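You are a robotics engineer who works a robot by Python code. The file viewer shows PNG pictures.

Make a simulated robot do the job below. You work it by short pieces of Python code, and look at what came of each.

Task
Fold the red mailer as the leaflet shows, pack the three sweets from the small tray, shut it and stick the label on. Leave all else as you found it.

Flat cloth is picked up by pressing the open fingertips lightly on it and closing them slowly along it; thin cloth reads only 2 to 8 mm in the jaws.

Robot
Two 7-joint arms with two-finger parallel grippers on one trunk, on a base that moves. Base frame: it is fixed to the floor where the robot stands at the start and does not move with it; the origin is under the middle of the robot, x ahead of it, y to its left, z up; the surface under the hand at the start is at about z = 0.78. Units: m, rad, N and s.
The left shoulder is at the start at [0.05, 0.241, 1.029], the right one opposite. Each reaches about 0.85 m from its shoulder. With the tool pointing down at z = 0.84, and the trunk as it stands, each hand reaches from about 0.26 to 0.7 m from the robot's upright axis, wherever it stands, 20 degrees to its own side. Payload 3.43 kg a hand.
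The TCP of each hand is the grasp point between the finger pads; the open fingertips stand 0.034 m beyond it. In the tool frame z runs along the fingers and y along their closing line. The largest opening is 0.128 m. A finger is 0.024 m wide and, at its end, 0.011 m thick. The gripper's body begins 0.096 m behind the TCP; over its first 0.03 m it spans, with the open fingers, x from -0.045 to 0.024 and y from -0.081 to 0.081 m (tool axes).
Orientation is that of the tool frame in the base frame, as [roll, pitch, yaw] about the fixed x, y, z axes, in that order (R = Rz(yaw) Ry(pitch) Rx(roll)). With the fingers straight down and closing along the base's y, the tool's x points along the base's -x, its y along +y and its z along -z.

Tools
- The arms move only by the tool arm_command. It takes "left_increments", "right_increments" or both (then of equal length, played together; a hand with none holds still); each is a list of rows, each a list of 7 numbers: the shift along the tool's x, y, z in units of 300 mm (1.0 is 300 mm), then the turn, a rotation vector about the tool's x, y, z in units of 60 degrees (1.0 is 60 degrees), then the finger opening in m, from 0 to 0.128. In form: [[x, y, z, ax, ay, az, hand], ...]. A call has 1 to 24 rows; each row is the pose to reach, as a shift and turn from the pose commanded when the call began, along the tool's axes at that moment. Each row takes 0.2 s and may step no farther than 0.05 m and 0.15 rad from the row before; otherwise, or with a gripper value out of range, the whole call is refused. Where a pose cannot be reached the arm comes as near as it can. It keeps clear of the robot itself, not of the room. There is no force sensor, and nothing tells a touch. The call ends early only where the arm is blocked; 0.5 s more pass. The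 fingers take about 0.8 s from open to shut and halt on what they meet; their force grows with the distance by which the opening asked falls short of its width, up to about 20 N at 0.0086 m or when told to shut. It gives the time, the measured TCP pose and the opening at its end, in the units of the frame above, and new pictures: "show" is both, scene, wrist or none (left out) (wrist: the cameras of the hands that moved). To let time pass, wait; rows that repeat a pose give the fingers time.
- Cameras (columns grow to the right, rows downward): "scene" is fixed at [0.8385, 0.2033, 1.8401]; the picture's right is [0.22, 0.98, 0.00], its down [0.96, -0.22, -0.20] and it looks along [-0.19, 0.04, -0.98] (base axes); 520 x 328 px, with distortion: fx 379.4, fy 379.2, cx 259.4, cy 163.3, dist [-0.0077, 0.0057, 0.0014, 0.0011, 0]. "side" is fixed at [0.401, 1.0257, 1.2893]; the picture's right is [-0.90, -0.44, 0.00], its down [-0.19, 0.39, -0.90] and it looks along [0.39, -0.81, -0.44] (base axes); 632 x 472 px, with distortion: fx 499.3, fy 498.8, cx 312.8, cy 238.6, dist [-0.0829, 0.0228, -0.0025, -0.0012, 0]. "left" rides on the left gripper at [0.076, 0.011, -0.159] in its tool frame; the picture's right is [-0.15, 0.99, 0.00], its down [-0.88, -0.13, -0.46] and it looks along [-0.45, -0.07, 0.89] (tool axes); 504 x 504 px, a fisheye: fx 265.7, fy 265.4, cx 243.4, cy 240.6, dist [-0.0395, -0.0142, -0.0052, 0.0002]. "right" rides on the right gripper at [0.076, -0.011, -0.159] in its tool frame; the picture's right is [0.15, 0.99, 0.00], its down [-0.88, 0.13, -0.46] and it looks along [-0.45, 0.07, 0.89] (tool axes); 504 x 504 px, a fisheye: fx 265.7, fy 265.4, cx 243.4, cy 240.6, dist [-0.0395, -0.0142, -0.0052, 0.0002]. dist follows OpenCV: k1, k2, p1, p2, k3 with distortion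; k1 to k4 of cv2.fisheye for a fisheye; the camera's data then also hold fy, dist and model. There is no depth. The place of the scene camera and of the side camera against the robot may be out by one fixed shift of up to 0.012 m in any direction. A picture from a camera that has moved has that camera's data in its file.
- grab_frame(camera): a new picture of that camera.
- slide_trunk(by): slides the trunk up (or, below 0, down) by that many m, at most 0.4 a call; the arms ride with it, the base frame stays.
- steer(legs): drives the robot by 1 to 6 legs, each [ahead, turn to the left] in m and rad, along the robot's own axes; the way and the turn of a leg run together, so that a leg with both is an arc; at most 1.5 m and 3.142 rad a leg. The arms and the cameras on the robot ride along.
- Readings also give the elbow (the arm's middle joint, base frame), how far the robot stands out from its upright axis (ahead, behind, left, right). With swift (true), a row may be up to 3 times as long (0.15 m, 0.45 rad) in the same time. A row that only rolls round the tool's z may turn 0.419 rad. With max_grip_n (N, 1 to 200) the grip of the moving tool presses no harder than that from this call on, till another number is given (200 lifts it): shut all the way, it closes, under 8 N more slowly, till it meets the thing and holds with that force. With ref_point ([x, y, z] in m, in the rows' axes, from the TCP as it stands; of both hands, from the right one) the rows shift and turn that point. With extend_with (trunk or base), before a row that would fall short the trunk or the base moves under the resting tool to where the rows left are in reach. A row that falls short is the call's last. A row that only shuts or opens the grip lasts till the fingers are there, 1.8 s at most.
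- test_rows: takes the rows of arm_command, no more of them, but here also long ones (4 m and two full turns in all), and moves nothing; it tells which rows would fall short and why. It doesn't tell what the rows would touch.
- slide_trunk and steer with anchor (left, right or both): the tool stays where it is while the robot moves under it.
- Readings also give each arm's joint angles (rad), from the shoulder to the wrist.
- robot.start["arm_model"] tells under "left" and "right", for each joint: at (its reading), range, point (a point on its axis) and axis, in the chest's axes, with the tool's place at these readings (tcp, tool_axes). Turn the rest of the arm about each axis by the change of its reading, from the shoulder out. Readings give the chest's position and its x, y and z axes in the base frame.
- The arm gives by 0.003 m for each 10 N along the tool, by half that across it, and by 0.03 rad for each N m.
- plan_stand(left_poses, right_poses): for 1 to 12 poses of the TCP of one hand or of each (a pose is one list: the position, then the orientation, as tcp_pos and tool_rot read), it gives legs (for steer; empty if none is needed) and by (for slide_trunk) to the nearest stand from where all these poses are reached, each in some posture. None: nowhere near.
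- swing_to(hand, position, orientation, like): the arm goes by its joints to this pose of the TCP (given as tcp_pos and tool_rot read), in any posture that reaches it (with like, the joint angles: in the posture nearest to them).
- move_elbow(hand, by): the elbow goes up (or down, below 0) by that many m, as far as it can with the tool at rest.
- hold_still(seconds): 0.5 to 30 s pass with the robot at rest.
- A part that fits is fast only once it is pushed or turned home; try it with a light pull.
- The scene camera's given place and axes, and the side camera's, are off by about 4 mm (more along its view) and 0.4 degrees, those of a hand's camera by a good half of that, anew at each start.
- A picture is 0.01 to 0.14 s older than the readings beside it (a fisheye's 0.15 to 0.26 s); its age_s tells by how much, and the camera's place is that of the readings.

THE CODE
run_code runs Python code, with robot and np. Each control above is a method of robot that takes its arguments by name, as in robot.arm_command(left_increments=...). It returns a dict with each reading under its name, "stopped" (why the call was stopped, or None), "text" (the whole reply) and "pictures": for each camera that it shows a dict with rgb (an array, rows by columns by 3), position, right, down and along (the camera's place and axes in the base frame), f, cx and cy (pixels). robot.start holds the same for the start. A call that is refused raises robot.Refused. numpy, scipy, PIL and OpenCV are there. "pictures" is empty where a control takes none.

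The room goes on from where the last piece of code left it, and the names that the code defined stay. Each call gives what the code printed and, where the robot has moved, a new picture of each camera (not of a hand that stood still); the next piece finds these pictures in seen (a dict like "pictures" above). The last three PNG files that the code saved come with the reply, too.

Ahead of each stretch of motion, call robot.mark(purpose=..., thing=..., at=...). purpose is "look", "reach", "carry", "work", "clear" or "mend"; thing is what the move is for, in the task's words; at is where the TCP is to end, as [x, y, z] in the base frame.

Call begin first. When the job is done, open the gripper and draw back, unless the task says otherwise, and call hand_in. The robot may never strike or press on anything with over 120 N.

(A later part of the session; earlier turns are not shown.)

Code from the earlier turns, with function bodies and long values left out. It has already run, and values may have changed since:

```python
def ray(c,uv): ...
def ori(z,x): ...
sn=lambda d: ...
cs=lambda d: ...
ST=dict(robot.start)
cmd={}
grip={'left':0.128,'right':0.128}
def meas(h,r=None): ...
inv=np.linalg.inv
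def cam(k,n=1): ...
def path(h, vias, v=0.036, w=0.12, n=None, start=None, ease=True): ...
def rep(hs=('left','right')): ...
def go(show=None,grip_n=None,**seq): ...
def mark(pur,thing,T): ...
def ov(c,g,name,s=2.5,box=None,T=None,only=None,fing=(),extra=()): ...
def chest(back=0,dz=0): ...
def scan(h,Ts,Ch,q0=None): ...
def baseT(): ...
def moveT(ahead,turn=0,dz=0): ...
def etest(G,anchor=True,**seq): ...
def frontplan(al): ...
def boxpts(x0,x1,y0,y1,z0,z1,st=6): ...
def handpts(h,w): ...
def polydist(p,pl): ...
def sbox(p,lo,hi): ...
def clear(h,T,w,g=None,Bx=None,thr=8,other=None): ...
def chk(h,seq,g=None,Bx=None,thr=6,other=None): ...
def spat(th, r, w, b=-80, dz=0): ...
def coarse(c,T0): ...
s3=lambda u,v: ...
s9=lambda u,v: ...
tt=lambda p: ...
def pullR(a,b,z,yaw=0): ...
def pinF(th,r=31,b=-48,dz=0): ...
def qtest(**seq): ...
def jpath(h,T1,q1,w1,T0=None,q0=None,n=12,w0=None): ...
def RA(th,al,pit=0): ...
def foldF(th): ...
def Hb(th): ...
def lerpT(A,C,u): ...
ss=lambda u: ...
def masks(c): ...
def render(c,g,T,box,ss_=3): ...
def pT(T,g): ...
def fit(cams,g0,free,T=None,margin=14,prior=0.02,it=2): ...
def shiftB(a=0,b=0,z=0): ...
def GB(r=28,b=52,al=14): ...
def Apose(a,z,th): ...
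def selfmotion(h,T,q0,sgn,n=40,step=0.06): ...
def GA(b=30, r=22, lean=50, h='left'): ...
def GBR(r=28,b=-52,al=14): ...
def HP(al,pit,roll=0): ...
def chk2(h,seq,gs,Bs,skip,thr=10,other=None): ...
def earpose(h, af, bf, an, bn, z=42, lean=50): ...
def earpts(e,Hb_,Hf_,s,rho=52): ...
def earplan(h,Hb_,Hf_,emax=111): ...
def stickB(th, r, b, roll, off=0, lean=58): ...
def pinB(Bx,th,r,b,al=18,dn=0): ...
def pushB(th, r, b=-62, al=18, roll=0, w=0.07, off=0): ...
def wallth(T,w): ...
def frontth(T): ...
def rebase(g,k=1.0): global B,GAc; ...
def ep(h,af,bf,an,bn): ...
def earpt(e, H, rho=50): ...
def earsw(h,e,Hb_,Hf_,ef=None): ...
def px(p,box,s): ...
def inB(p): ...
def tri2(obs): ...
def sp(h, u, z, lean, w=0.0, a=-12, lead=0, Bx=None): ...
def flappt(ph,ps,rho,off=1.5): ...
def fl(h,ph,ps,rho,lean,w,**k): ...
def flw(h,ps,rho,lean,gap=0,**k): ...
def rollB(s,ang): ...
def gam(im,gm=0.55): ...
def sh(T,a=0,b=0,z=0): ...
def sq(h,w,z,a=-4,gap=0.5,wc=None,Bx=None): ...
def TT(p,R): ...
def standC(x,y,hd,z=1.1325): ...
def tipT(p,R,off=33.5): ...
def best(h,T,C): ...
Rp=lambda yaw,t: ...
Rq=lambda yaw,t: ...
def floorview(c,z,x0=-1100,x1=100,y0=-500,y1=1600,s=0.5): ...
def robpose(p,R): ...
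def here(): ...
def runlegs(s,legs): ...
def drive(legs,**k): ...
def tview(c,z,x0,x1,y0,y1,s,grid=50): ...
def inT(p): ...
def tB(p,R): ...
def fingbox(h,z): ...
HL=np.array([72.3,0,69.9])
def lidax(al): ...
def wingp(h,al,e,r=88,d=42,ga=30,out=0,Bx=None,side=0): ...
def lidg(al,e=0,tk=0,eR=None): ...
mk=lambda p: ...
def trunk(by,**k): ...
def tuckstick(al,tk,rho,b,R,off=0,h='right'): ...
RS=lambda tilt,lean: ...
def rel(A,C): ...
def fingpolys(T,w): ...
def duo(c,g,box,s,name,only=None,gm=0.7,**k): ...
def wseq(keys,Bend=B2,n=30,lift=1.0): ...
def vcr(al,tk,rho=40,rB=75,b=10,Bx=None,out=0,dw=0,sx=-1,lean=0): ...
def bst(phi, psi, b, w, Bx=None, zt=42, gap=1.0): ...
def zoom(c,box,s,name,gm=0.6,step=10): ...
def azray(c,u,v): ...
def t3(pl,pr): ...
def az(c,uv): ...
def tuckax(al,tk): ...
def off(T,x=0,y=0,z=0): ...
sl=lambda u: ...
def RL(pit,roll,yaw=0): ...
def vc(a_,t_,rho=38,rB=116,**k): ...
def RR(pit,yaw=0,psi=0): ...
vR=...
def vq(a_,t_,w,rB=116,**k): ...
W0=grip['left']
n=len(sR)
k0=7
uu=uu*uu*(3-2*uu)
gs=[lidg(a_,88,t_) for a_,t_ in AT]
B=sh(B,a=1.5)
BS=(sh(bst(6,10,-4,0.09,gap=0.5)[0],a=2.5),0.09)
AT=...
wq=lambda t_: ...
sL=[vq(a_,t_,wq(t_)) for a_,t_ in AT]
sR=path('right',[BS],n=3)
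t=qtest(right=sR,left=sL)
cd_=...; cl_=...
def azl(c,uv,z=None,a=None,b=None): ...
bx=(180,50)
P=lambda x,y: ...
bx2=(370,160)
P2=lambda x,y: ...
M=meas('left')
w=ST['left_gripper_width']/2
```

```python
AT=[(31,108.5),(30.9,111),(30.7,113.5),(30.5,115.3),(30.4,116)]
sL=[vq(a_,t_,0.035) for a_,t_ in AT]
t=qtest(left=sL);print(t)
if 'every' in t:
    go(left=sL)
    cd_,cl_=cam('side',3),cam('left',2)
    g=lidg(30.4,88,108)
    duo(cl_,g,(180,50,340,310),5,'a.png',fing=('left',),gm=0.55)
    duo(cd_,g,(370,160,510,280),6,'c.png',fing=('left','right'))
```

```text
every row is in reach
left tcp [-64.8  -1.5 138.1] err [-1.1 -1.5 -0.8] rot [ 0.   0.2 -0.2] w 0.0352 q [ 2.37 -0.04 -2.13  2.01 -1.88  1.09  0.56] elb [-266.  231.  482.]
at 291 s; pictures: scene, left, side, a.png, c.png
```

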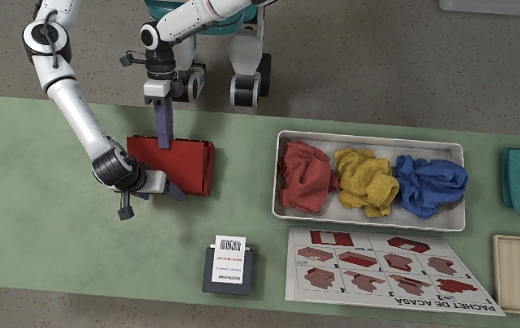

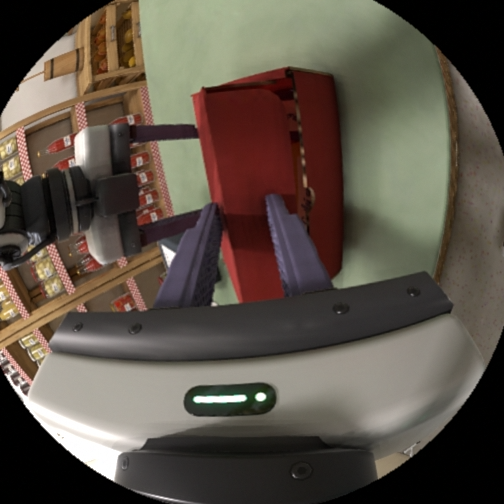

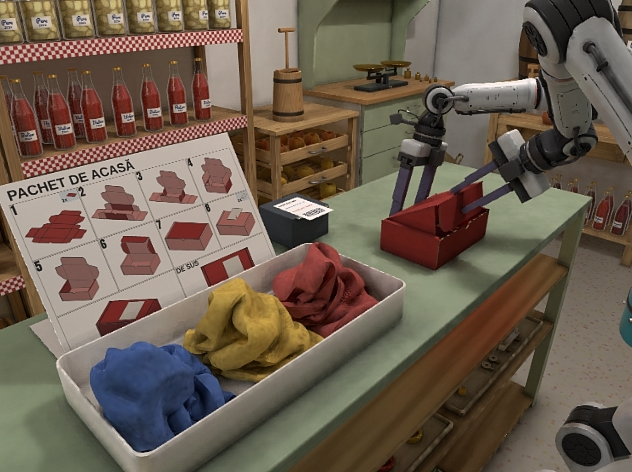

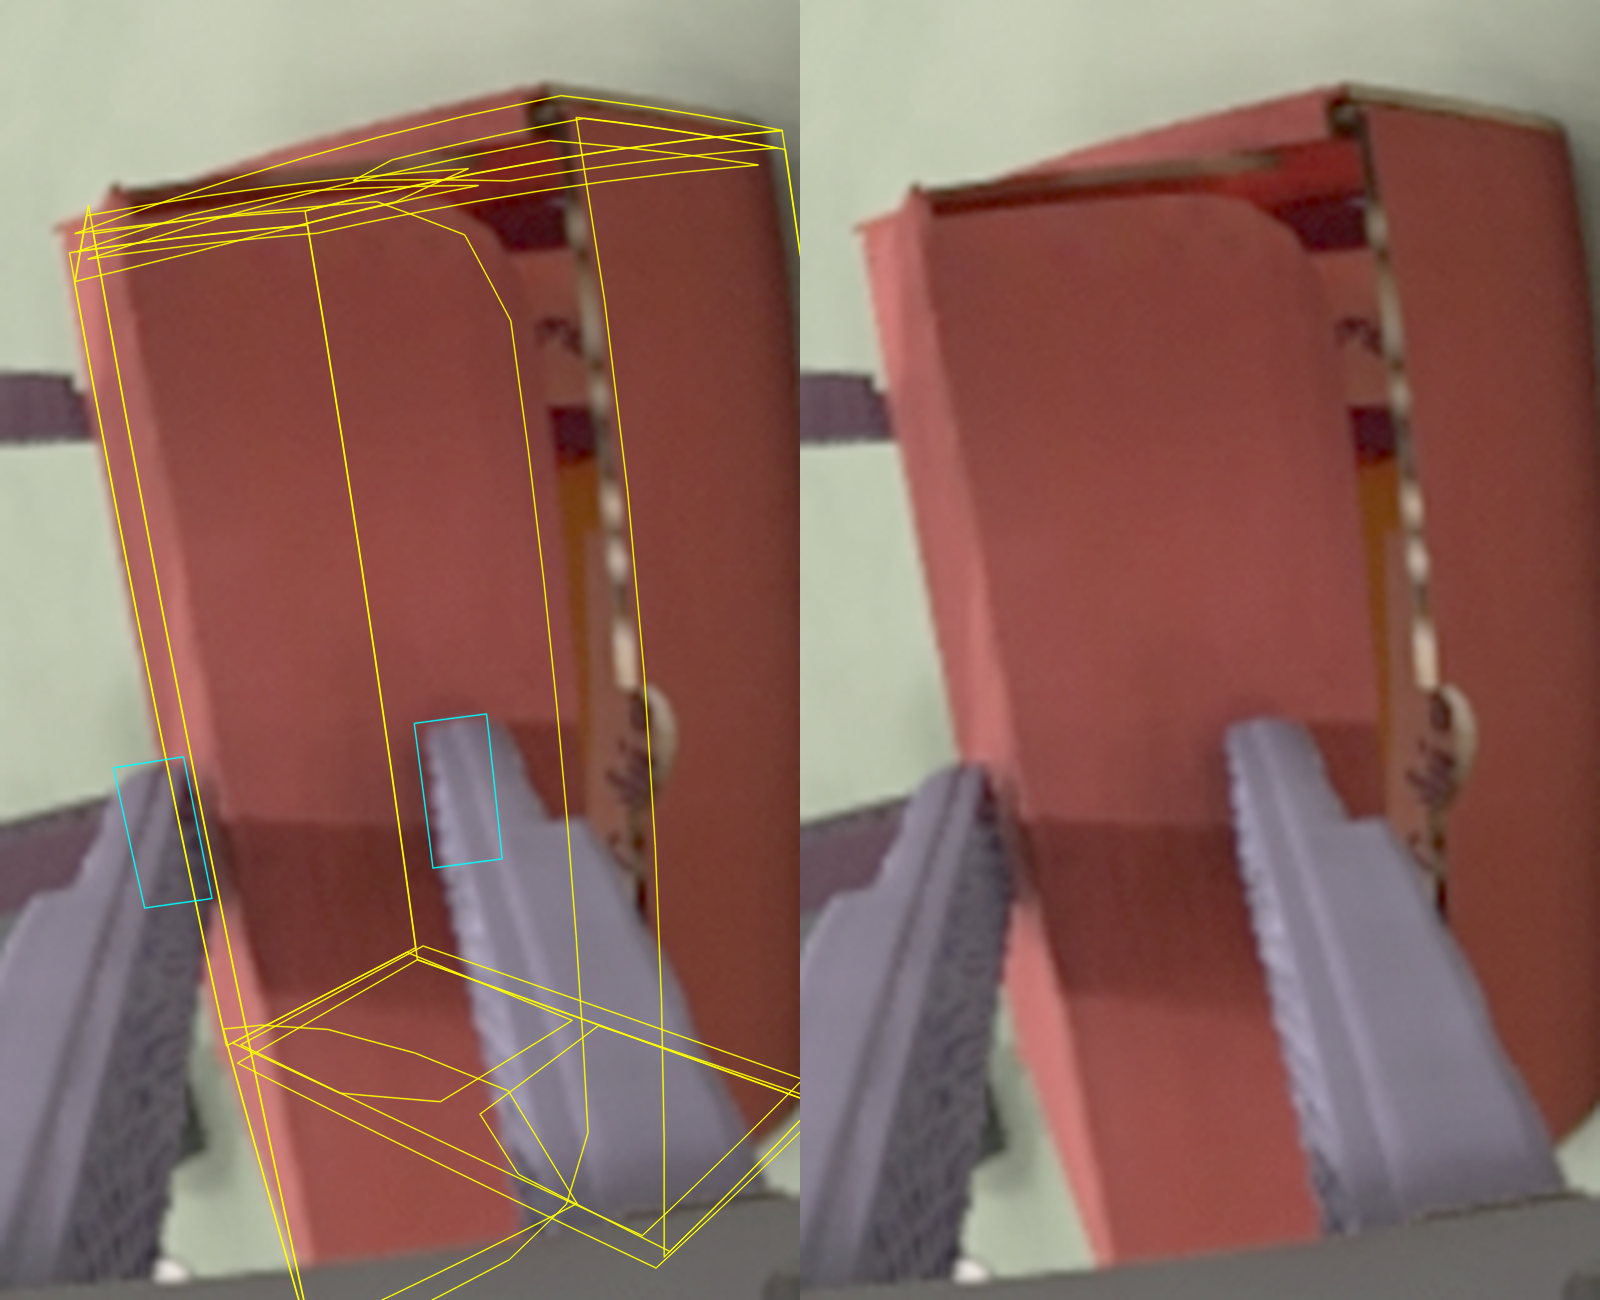

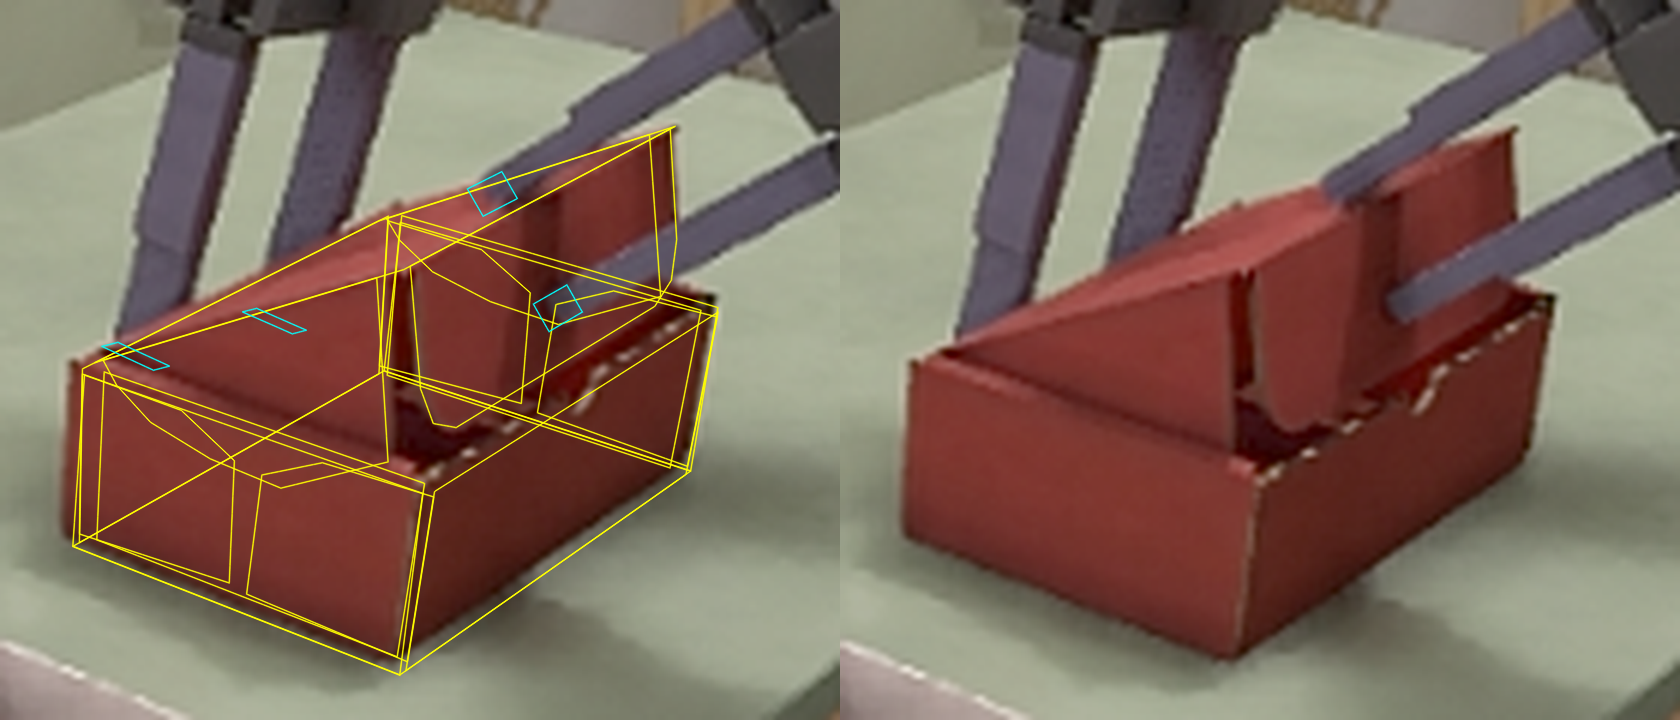

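```python
def lidpush(a_,pit,w,rB=116,out=0):
    rh,nh=lidax(a_);Bp=HL+rB*rh-(1.5+out)*nh;z=np.array([cs(pit),0,-sn(pit)]);y=np.array([sn(pit),0,cs(pit)])
    return (tB(Bp-y*w*500,ori(z,(0,-1,0))),w)
vias=[vq(27,116,0.035),vq(24,115,0.035),vq(21.5,111,0.035),lidpush(18,41,0.042,117),lidpush(13,50,0.049,118),lidpush(8,56,0.053,119),lidpush(4.5,58,0.053,120)]
print([round(np.degrees(np.arcsin(-(inv(B)@v[0])[2,2])),1) for v in vias])
sL=path('left',vias,v=0.0055,w=0.06)
# keep the opening in steps of more than 3 mm
def quant(s,w0,step=0.0034):
    out=[];w=w0
    for T,x in s:
        if abs(x-w)>=step: w=x
        out.append((T,w))
    return out
sL=quant(sL,grip['left'])
def alof(T,w):
    p=inB((T@np.array([0,-w/2,.0335,1]))[:3])-HL;return np.degrees(np.arctan2(p[2]-1.5,-p[0]))
def tkof(a_):
    c=tuckax(a_,90)[0];return 90+a_-np.degrees(np.arctan2(c[0]-1.5+67.5,max(c[2]-71,25)))
for i,(T,w) in enumerate(sL):
    a_=alof(T,w);print(i,round(a_,1),round(w,4),round(tkof(a_),1),[(c[0],c[1],float(c[2])) for c in clear('left',T,w,lidg(a_,88,tkof(a_)),None,7,(cmd['right'],grip['right']))])
print(qtest(left=sL))
```

```text
[np.float64(37.9), np.float64(36.2), np.float64(38.7), np.float64(41.0), np.float64(50.0), np.float64(56.0), np.float64(58.0)]
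0 29.2 0.035 103.3 [('f+', 'tuck', -1.3), ('f-', 'lid', 0.2), ('f-', 'tuck', 4.5)]
1 27.8 0.035 102.5 [('f+', 'tuck', -1.2), ('f-', 'lid', 0.3), ('f-', 'tuck', 4.5)]
2 26.1 0.035 101.6 [('f+', 'tuck', -1.3), ('f-', 'lid', 0.2), ('f-', 'tuck', 4.7)]
3 24.1 0.035 100.5 [('f+', 'tuck', -1.5), ('f-', 'lid', 0.2), ('f-', 'tuck', 5.0)]
4 21.0 0.035 98.8 [('f+', 'tuck', -1.2), ('f-', 'lid', 0.2), ('f-', 'tuck', 6.8)]
5 18.8 0.0398 97.5 [('f+', 'front', -1.3), ('f+', 'tuck', -1.0), ('f-', 'lid', -0.2)]
6 16.9 0.0437 96.4 [('f+', 'front', -0.6), ('f+', 'tuck', 1.7), ('f-', 'lid', -0.2)]
7 14.5 0.0437 94.8 [('f+', 'front', 1.2), ('f+', 'tuck', 5.5), ('f-', 'lid', -0.2)]
8 13.3 0.0488 94.0 [('f+', 'front', 6.8), ('f-', 'lid', -0.7)]
9 10.7 0.0488 92.3 [('f-', 'lid', -0.6)]
10 8.8 0.0529 92.2 [('f-', 'lid', -0.7)]
11 6.6 0.0529 91.6 [('f-', 'lid', -0.6)]
12 4.5 0.0529 90.6 [('f-', 'lid', -0.7)]
every row is in reach
at 291 s; pictures: scene, side
```

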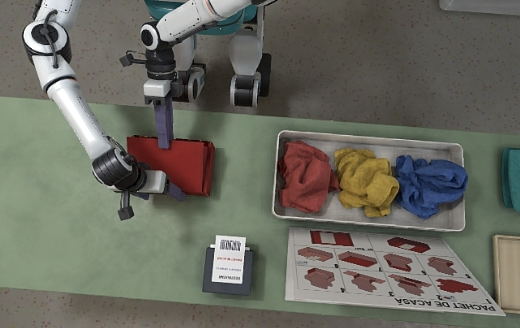

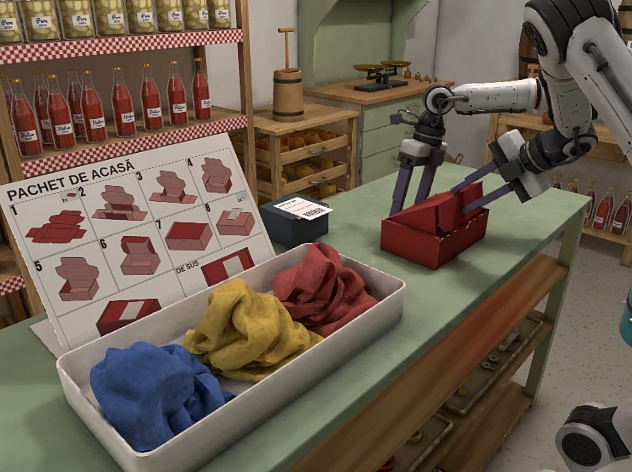

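```python
vias=[vq(27,116,0.035),vq(24,115,0.035),lidpush(22.3,43,0.035,117),lidpush(20.5,53,0.035,119),lidpush(17.5,61,0.042,120),lidpush(12,65,0.042,121),lidpush(4.5,66,0.042,121)]
sL=quant(path('left',vias,v=0.0055,w=0.07),grip['left'])
ok=True
for i,(T,w) in enumerate(sL):
    a_=alof(T,w);c_=[(c[0],c[1],float(c[2])) for c in clear('left',T,w,lidg(a_,88,tkof(a_)),None,7,(cmd['right'],grip['right']))];print(i,round(a_,1),round(w,4),c_)
    if any(c[1] in('front','hand') and c[2]<3 for c in c_): ok=False
t=qtest(left=sL);print(t,ok)
if ok and 'every' in t:
    mark('work','shut the lid with the tuck flap inside the front wall',sL[-1][0])
    go(left=sL)
    cd_,cl_=cam('side',3),cam('left',2)
    g=lidg(4.5,88,91)
    duo(cl_,g,(120,50,340,310),3,'a.png',fing=('left',),gm=0.55)
    duo(cd_,g,(370,160,510,280),6,'c.png',fing=('left','right'))
```

```text
0 29.2 0.035 [('f+', 'tuck', -1.3), ('f-', 'lid', 0.2), ('f-', 'tuck', 4.4)]
1 27.8 0.035 [('f+', 'tuck', -1.2), ('f-', 'lid', 0.2), ('f-', 'tuck', 4.5)]
2 25.9 0.035 [('f+', 'tuck', -1.3), ('f-', 'lid', 0.3), ('f-', 'tuck', 4.8)]
3 24.1 0.035 [('f+', 'tuck', -1.5), ('f-', 'lid', 0.3), ('f-', 'tuck', 5.1)]
4 23.1 0.035 [('f+', 'tuck', -1.2), ('f-', 'lid', 0.2), ('f-', 'tuck', 6.1)]
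5 22.3 0.035 [('f+', 'tuck', -1.0), ('f-', 'lid', 0.2)]
6 21.7 0.035 [('f+', 'tuck', -0.8), ('f-', 'lid', 0.2)]
7 21.0 0.035 [('f+', 'tuck', 2.3), ('f-', 'lid', 0.1)]
8 19.4 0.035 [('f+', 'tuck', 5.7), ('f-', 'lid', 0.0)]
9 18.2 0.0416 [('f-', 'lid', -0.3)]
10 15.5 0.0416 [('f-', 'lid', -0.3)]
11 12.2 0.0416 [('f-', 'lid', -0.3)]
12 10.0 0.0416 [('f-', 'lid', -0.3)]
13 8.0 0.0416 [('f-', 'lid', -0.3)]
14 6.2 0.0416 [('f-', 'lid', -0.4)]
15 4.5 0.0416 [('f-', 'lid', -0.3)]
every row is in reach True
left tcp [-82.1  -0.2 103. ] err [-1.1 -0.2  0. ] rot [-0.1 -0.3  0.2] w 0.042 q [ 2.22  0.06 -2.06  1.81 -1.44  1.06  0.09] elb [-239.  263.  450.]
at 294 s; pictures: scene, left, side, a.png, c.png
```

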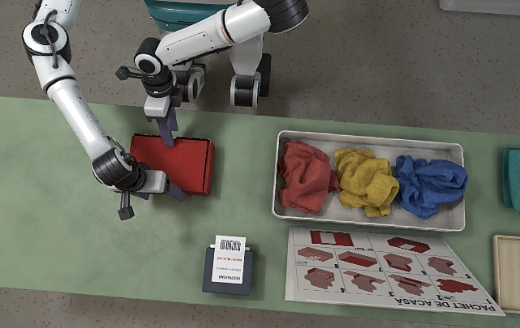

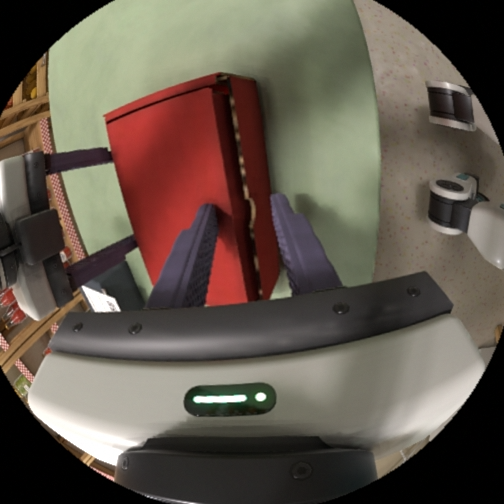

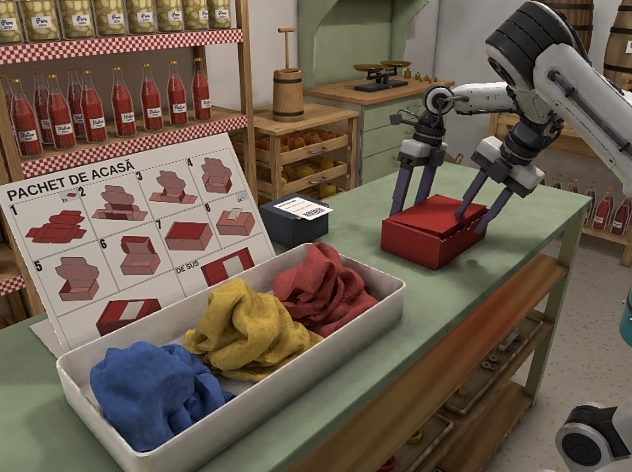

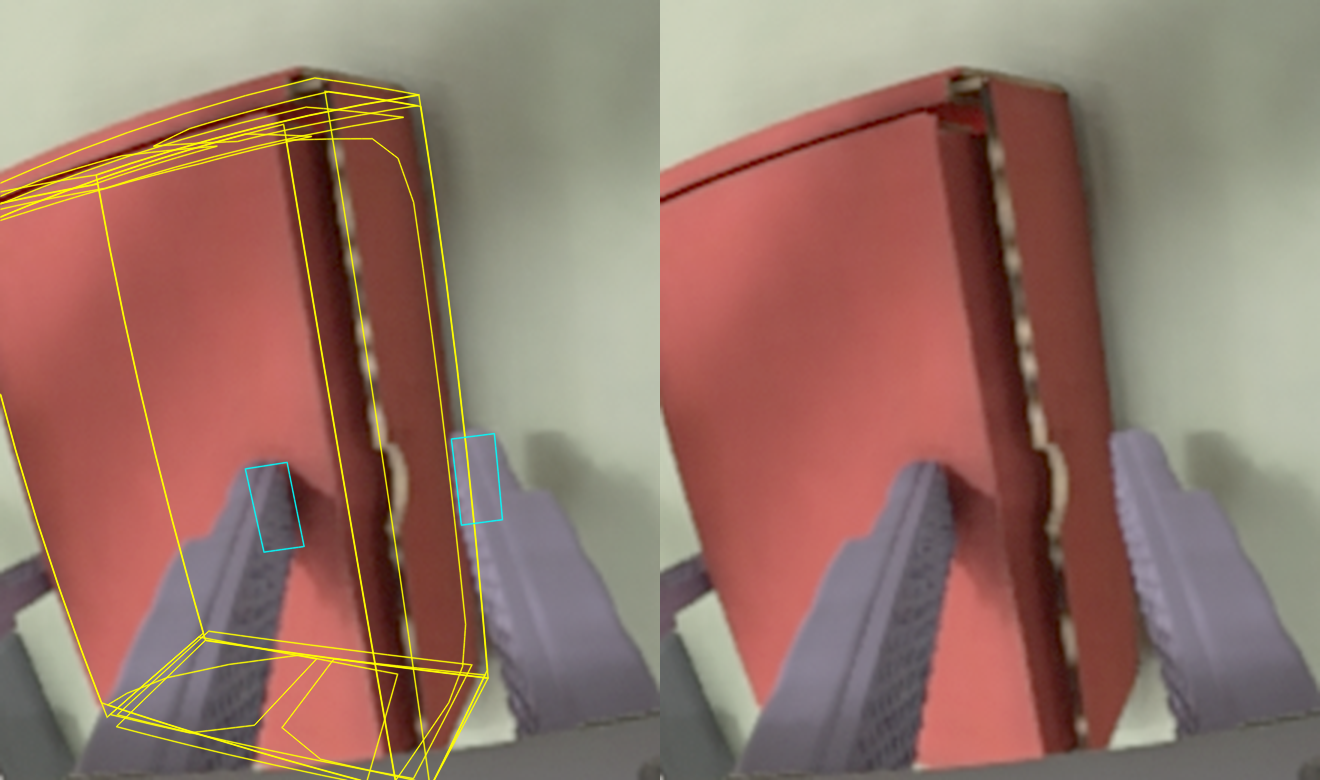

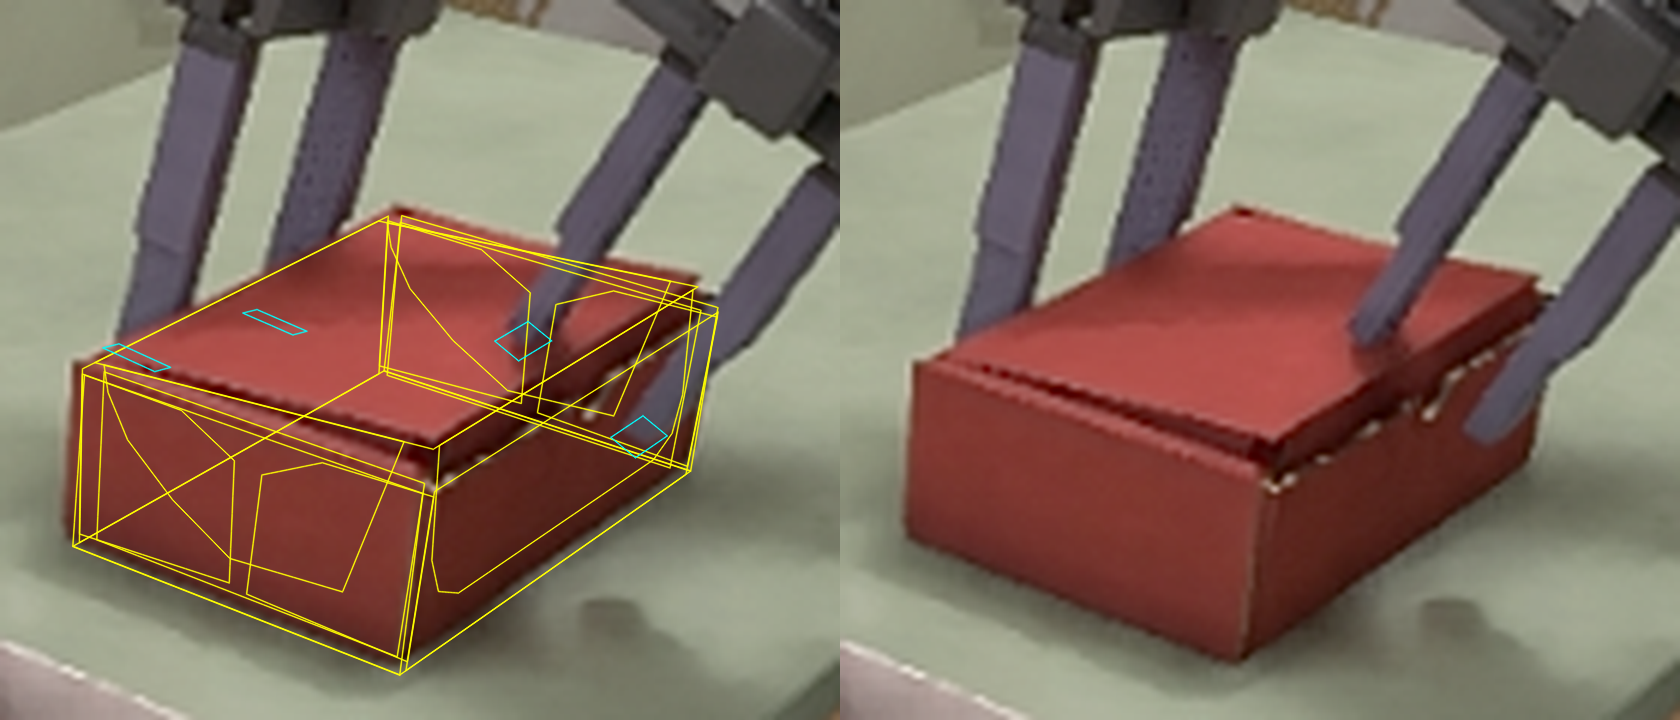

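```python
w=grip['left']
sL=[lidpush(a_,66,w,121) for a_ in(3.3,2,0.8,-0.3,-1.1,-1.5)]
mark('work','press the lid shut',sL[-1][0])
go(left=sL)
cd_,cl_,cr_=cam('side',3),cam('left',2),cam('right',2)
g=lidg(-1,88,90)
duo(cl_,g,(90,50,340,310),3,'a.png',fing=('left',),gm=0.55)
duo(cd_,g,(370,160,510,280),6,'c.png',fing=('left','right'))
```

```text
left tcp [-81.8  -1.3  89.5] err [-0.5 -1.3 -0.9] rot [-0.2 -0.2  0.2] w 0.0417 q [ 2.2   0.05 -2.08  1.81 -1.47  1.04  0.11] elb [-233.  261.  443.]
at 296 s; pictures: scene, left, side, a.png, c.png
```

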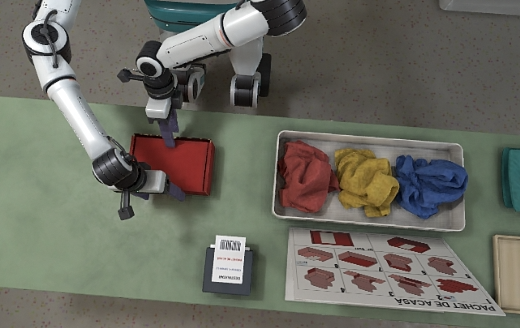

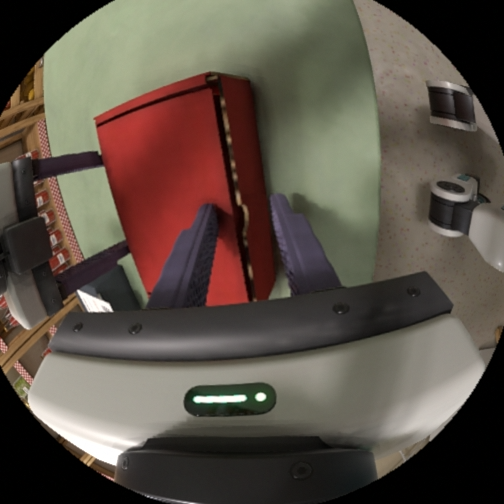

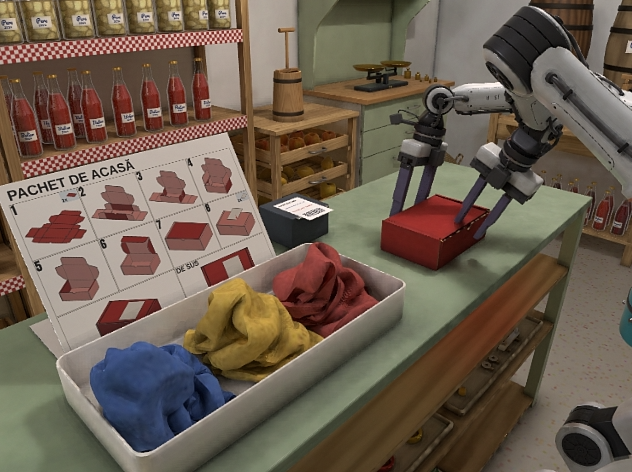

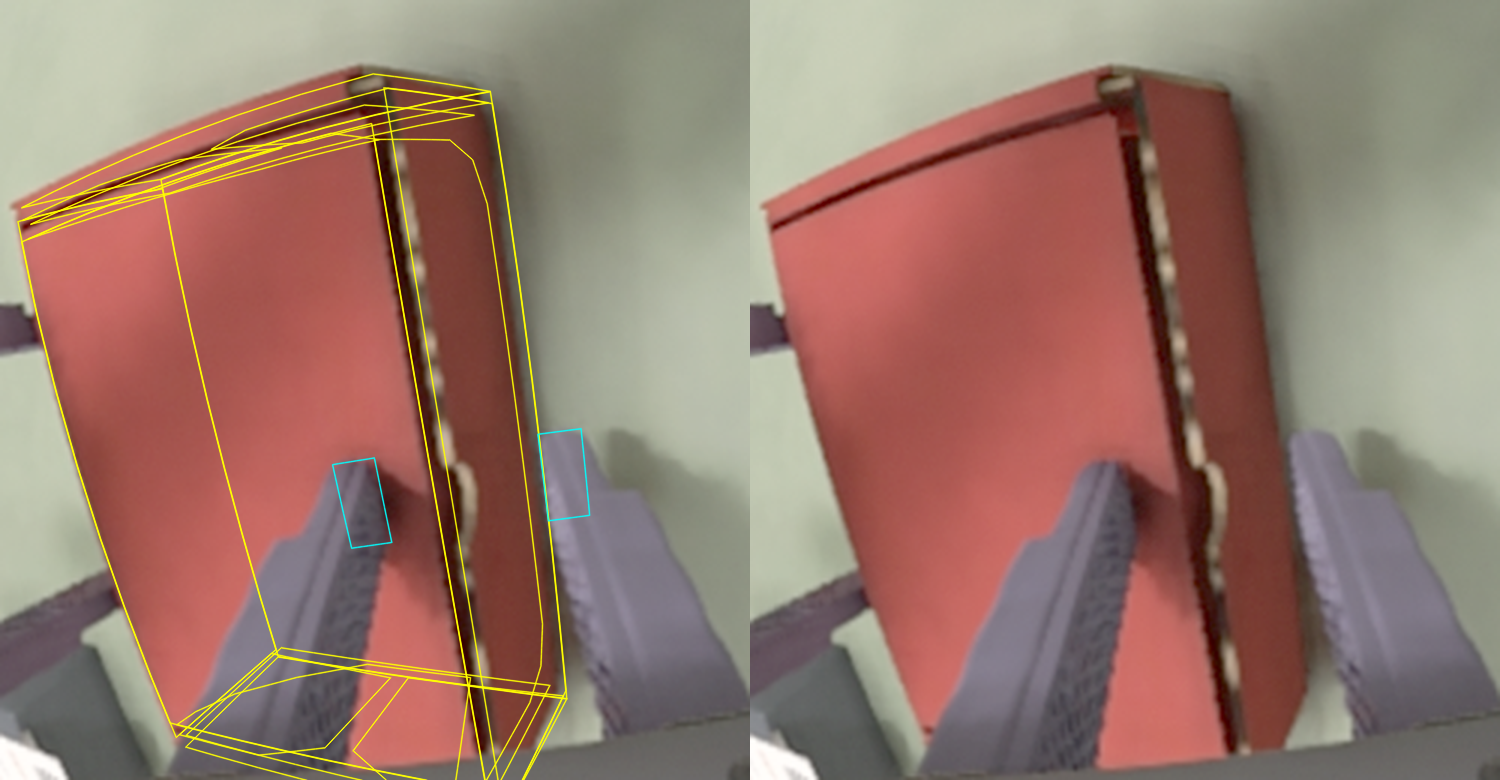

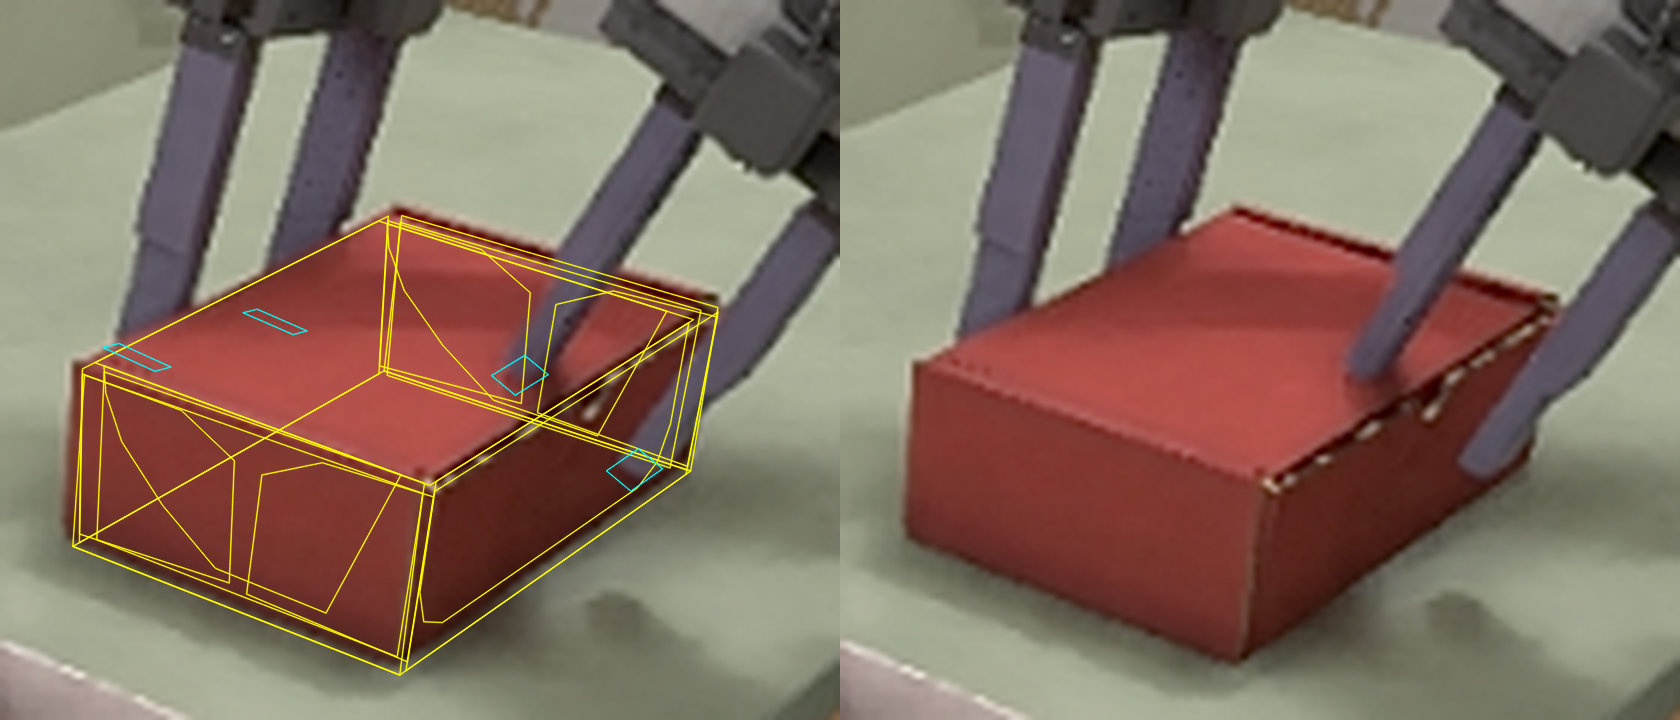

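```python
bx=(90,50);P=lambda x,y:px((x-750,y),bx,3)
print('front top mid',[azl(cl_,P(*p),z=70.5)[0] for p in((1148,150),(1166,268),(1183,385),(1214,580),(1232,680))])
print('lid edge',[azl(cl_,P(*p),z=68.5)[0] for p in((1117,125),(1143,300),(1180,520),(1222,730))])
print('front bottom',[azl(cl_,P(*p),z=0)[0] for p in((1235,110),(1262,280),(1285,480),(1303,660))])
print('back edge',[azl(cl_,P(*p),z=71.4)[0] for p in((772,240),(805,380),(850,530),(900,670))])
print('right edge',[azl(cl_,P(*p),z=72.5)[0] for p in((770,203),(930,125),(1100,68))])
M=meas('left');w=ST['left_gripper_width']/2
print('fingers',[inB((M@np.array([0,s*w,.0335,1]))[:3]) for s in(1,-1)])
zoom(cl_,(190,55,270,135),10,'a.png');zoom(cd_,(420,220,470,275),14,'b.png')
```

```text
front top mid [array([-71.8, -87.9,  70.5]), array([-71.5, -60.2,  70.5]), array([-70.9, -32.5,  70.5]), array([-70.6,  18.5,  70.5]), array([-71.1,  49.7,  70.5])]
lid edge [array([-64.1, -95.6,  68.5]), array([-63.2, -53.1,  68.5]), array([-62.7,   3. ,  68.5]), array([-64. ,  70.3,  68.5])]
front bottom [array([ -65.4, -101.8,    0. ]), array([-65.8, -46.9,   0. ]), array([-64.8,  19.8,   0. ]), array([-64.1,  91.4,   0. ])]
back edge [array([ 69.5, -96.2,  71.4]), array([ 68.7, -45.9,  71.4]), array([68.4,  9.8, 71.4]), array([68.9, 68.8, 71.4])]
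right edge [array([  65.2, -108.6,   72.5]), array([ -12. , -109.9,   72.5]), array([ -64.5, -109.8,   72.5])]
fingers [array([-87.2,  -1.5,  50.4]), array([-49.1,  -1.3,  67.5])]
at 296 s; pictures: a.png, b.png
```

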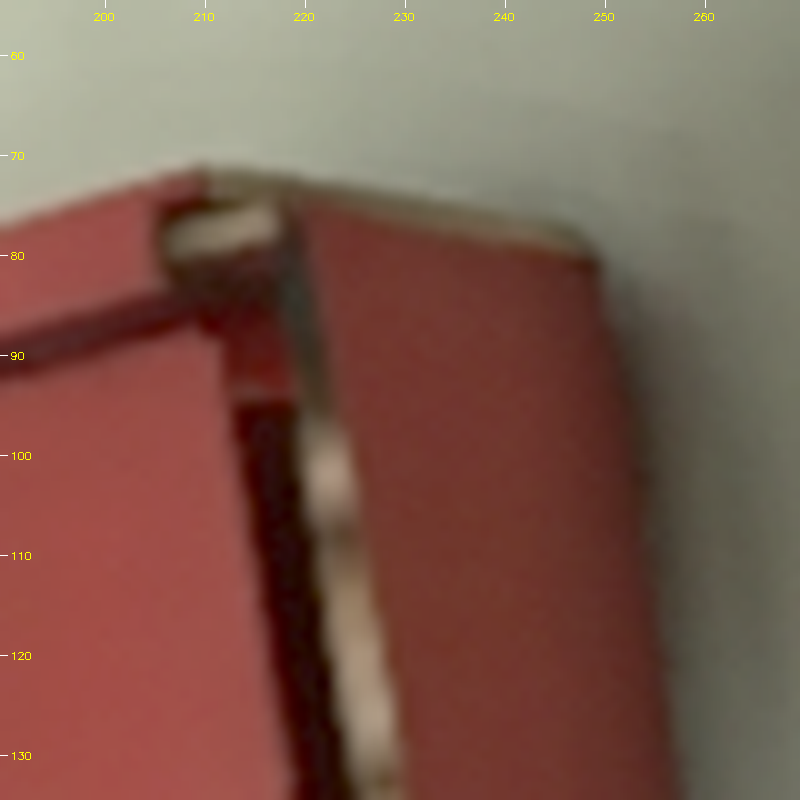

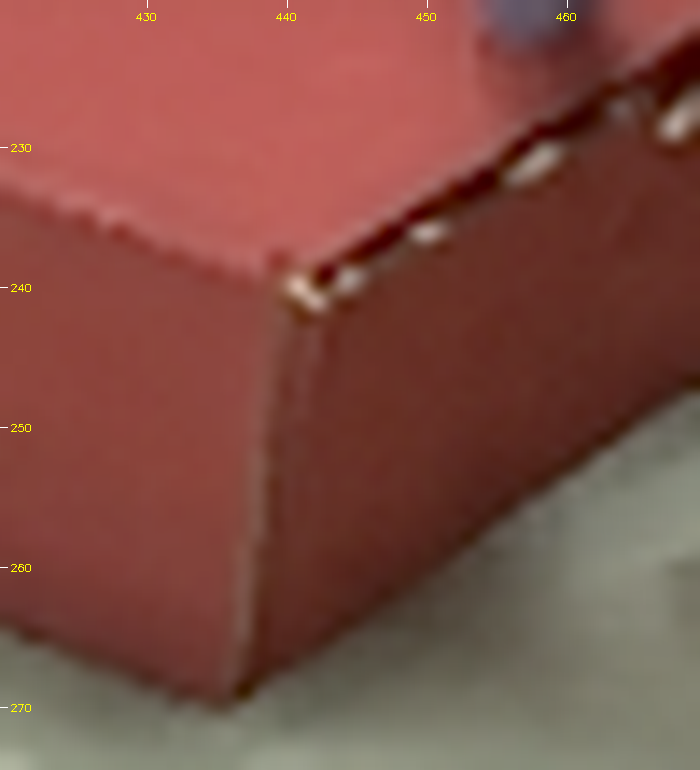

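```python
zoom(cr_,(90,180,400,310),4,'a.png',gm=0.45)
M=meas('right');print([inB((M@np.array([-.012,s*.05,z_,1]))[:3]) for s in(1,-1) for z_ in(.0335,0)])
print(azl(cl_,P(805,380),z=71.4),azl(cl_,P(850,530),z=71.4))
```

```text
[array([ 79.2, -55.1,  32.4]), array([ 75.9, -60.8,  65.2]), array([77.2, 43.5, 49.3]), array([73.9, 37.7, 82.2])]
(array([ 68.7, -45.9,  71.4]), np.float64(-0.7)) (array([68.4,  9.8, 71.4]), np.float64(-0.7))
at 296 s; pictures: a.png
```

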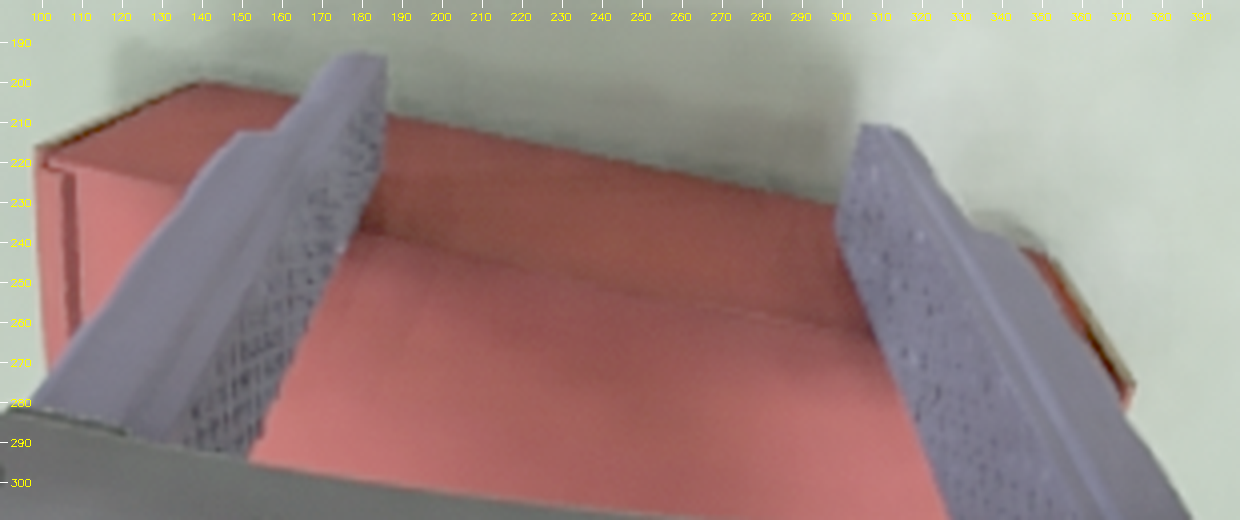

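```python
Pr=lambda x,y:px((x,y),(90,180),4)
print('back top',[azl(cr_,Pr(*p),z=71.4) for p in((110,175),(420,243),(650,297),(840,334))])
print('back bottom',[azl(cr_,Pr(*p),z=1) for p in((220,84),(450,126),(750,192))])
print('side wall ends',azl(cr_,Pr(36,148),z=72.5),azl(cr_,Pr(1134,386),z=72.5))
```

```text
back top [(array([75.5, 88.1, 71.4]), np.float64(2.3)), (array([75.9, 22. , 71.4]), np.float64(2.31)), (array([ 75.2, -19.3,  71.4]), np.float64(2.29)), (array([ 75.7, -52.5,  71.4]), np.float64(2.3))]
back bottom [(array([ 76.5, 101.4,   1. ]), np.float64(3.31)), (array([76.8, 38.1,  1. ]), np.float64(3.33)), (array([ 75.7, -34.6,   1. ]), np.float64(3.28))]
side wall ends (array([ 78. , 106.9,  72.5]), np.float64(2.36)) (array([  77.7, -108.6,   72.5]), np.float64(2.35))
at 296 s; pictures: none, as the robot has not moved
```

```python
L1=cmd['left'].copy();w=grip['left']
sL=[(sh(L1,a=x,z=z_),w) for x,z_ in((4,.5),(10,1),(15,1),(18,1),(20.5,1),(22,1),(22.7,1))]
mark('work','press the front wall upright against the tucked flap',sL[-1][0])
go(left=sL)
cd_,cl_,cr_=cam('side',3),cam('left',2),cam('right',2)
zoom(cl_,(110,50,340,310),4,'a.png');zoom(cd_,(370,180,510,280),7,'b.png')
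M=meas('left');print('fingers',[inB((M@np.array([0,s*w/2,.0335,1]))[:3]) for s in(1,-1)])
```

```text
left tcp [-59.9   0.1  90.8] err [-1.3  0.1 -0.6] rot [-0.2  0.4  0.2] w 0.0429 q [ 2.17  0.06 -2.08  1.74 -1.45  1.05  0.03] elb [-226.  259.  436.]
fingers [array([-65.6,  -0.1,  51.8]), array([-27.5,   0.1,  68.4])]
at 297 s; pictures: scene, left, side, a.png, b.png
```

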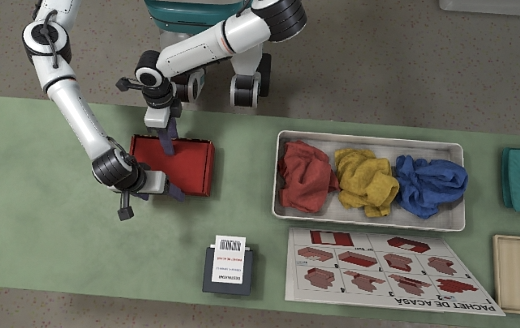

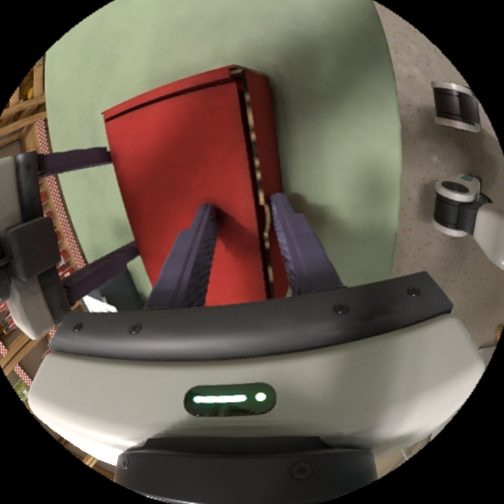

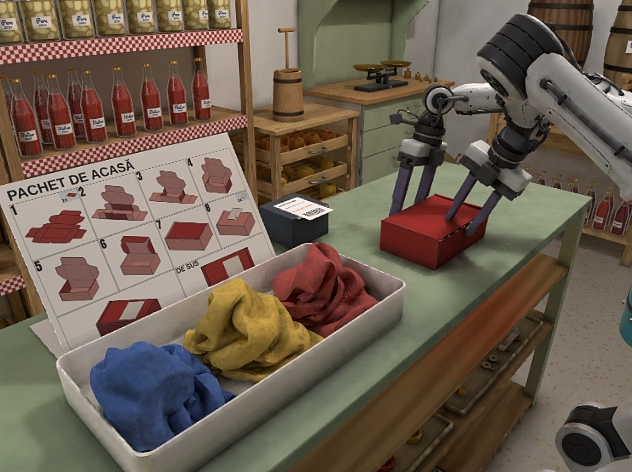

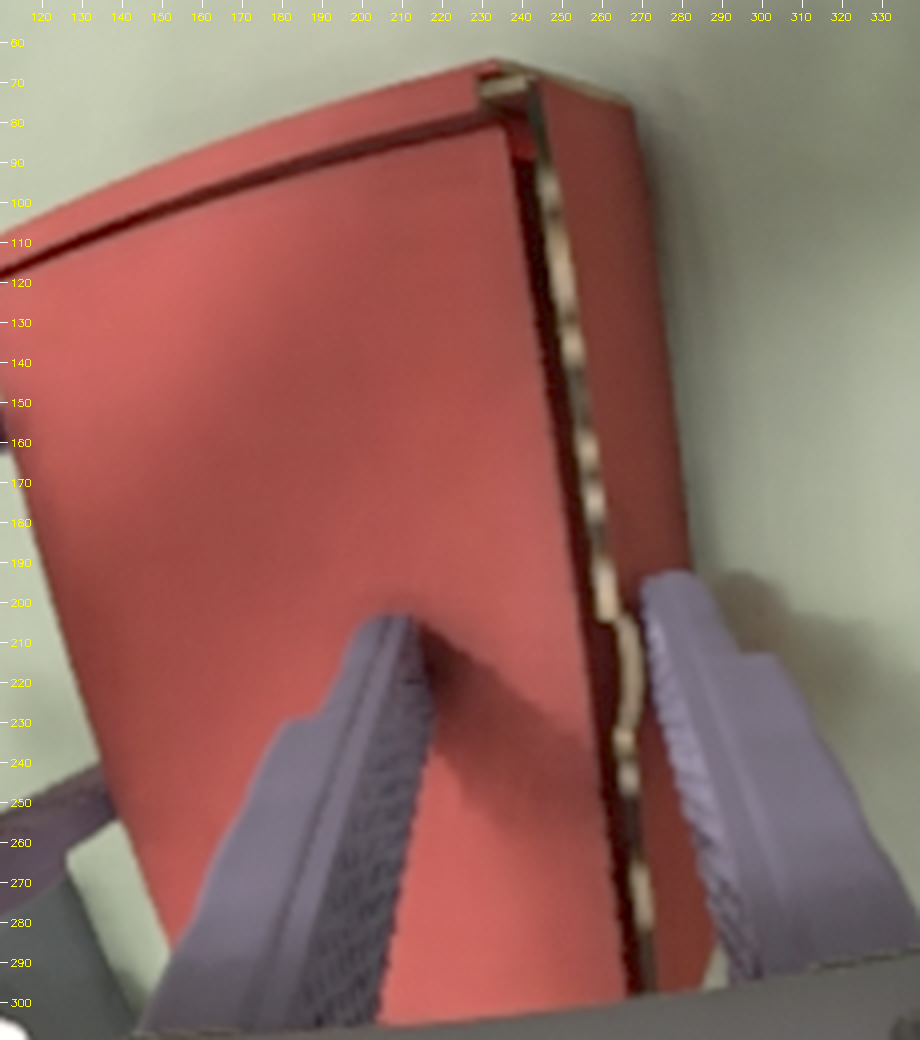

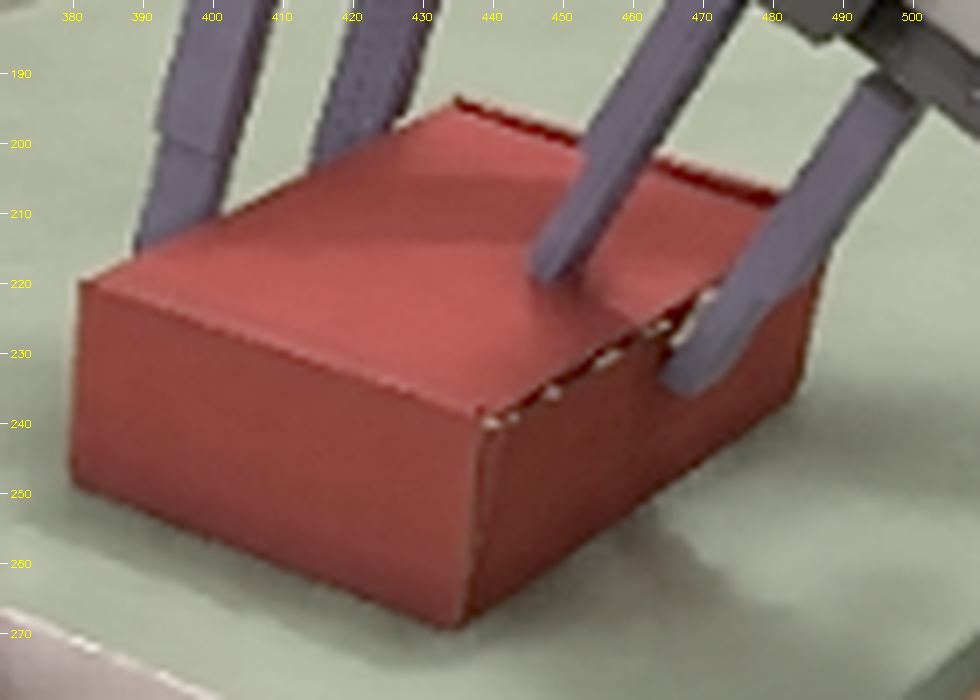

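```python
sL=[(sh(L1,a=x,z=1),w) for x in(24,25.5,26.7,27.2)]
go(left=sL)
cd_,cl_,cr_=cam('side',3),cam('left',2),cam('right',2)
zoom(cl_,(110,50,340,310),4,'a.png');zoom(cd_,(370,180,510,280),7,'b.png')
M=meas('left');w_=ST['left_gripper_width'];print('fingers',[inB((M@np.array([0,s*w_/2,.0335,1]))[:3]) for s in(1,-1)]);rep(('right',))
```

```text
left tcp [-57.1  -0.6  91.3] err [-3.  -0.6 -0.1] rot [-0.1  0.6  0.2] w 0.0429 q [ 2.16  0.06 -2.08  1.72 -1.45  1.06  0.01] elb [-223.  259.  435.]
fingers [array([-63.5,  -0.7,  52. ]), array([-24.1,  -0.6,  69.1])]
right tcp [ 89.1 -11.8  74.5] err [ 0.7 -2.  -0.3] rot [-0.2 -0.1  0.2] w 0.0906 q [ 1.77  0.07 -1.92  0.78 -1.12  1.3   0.64] elb [-184. -224.  326.]
at 298 s; pictures: scene, left, side, a.png, b.png
```

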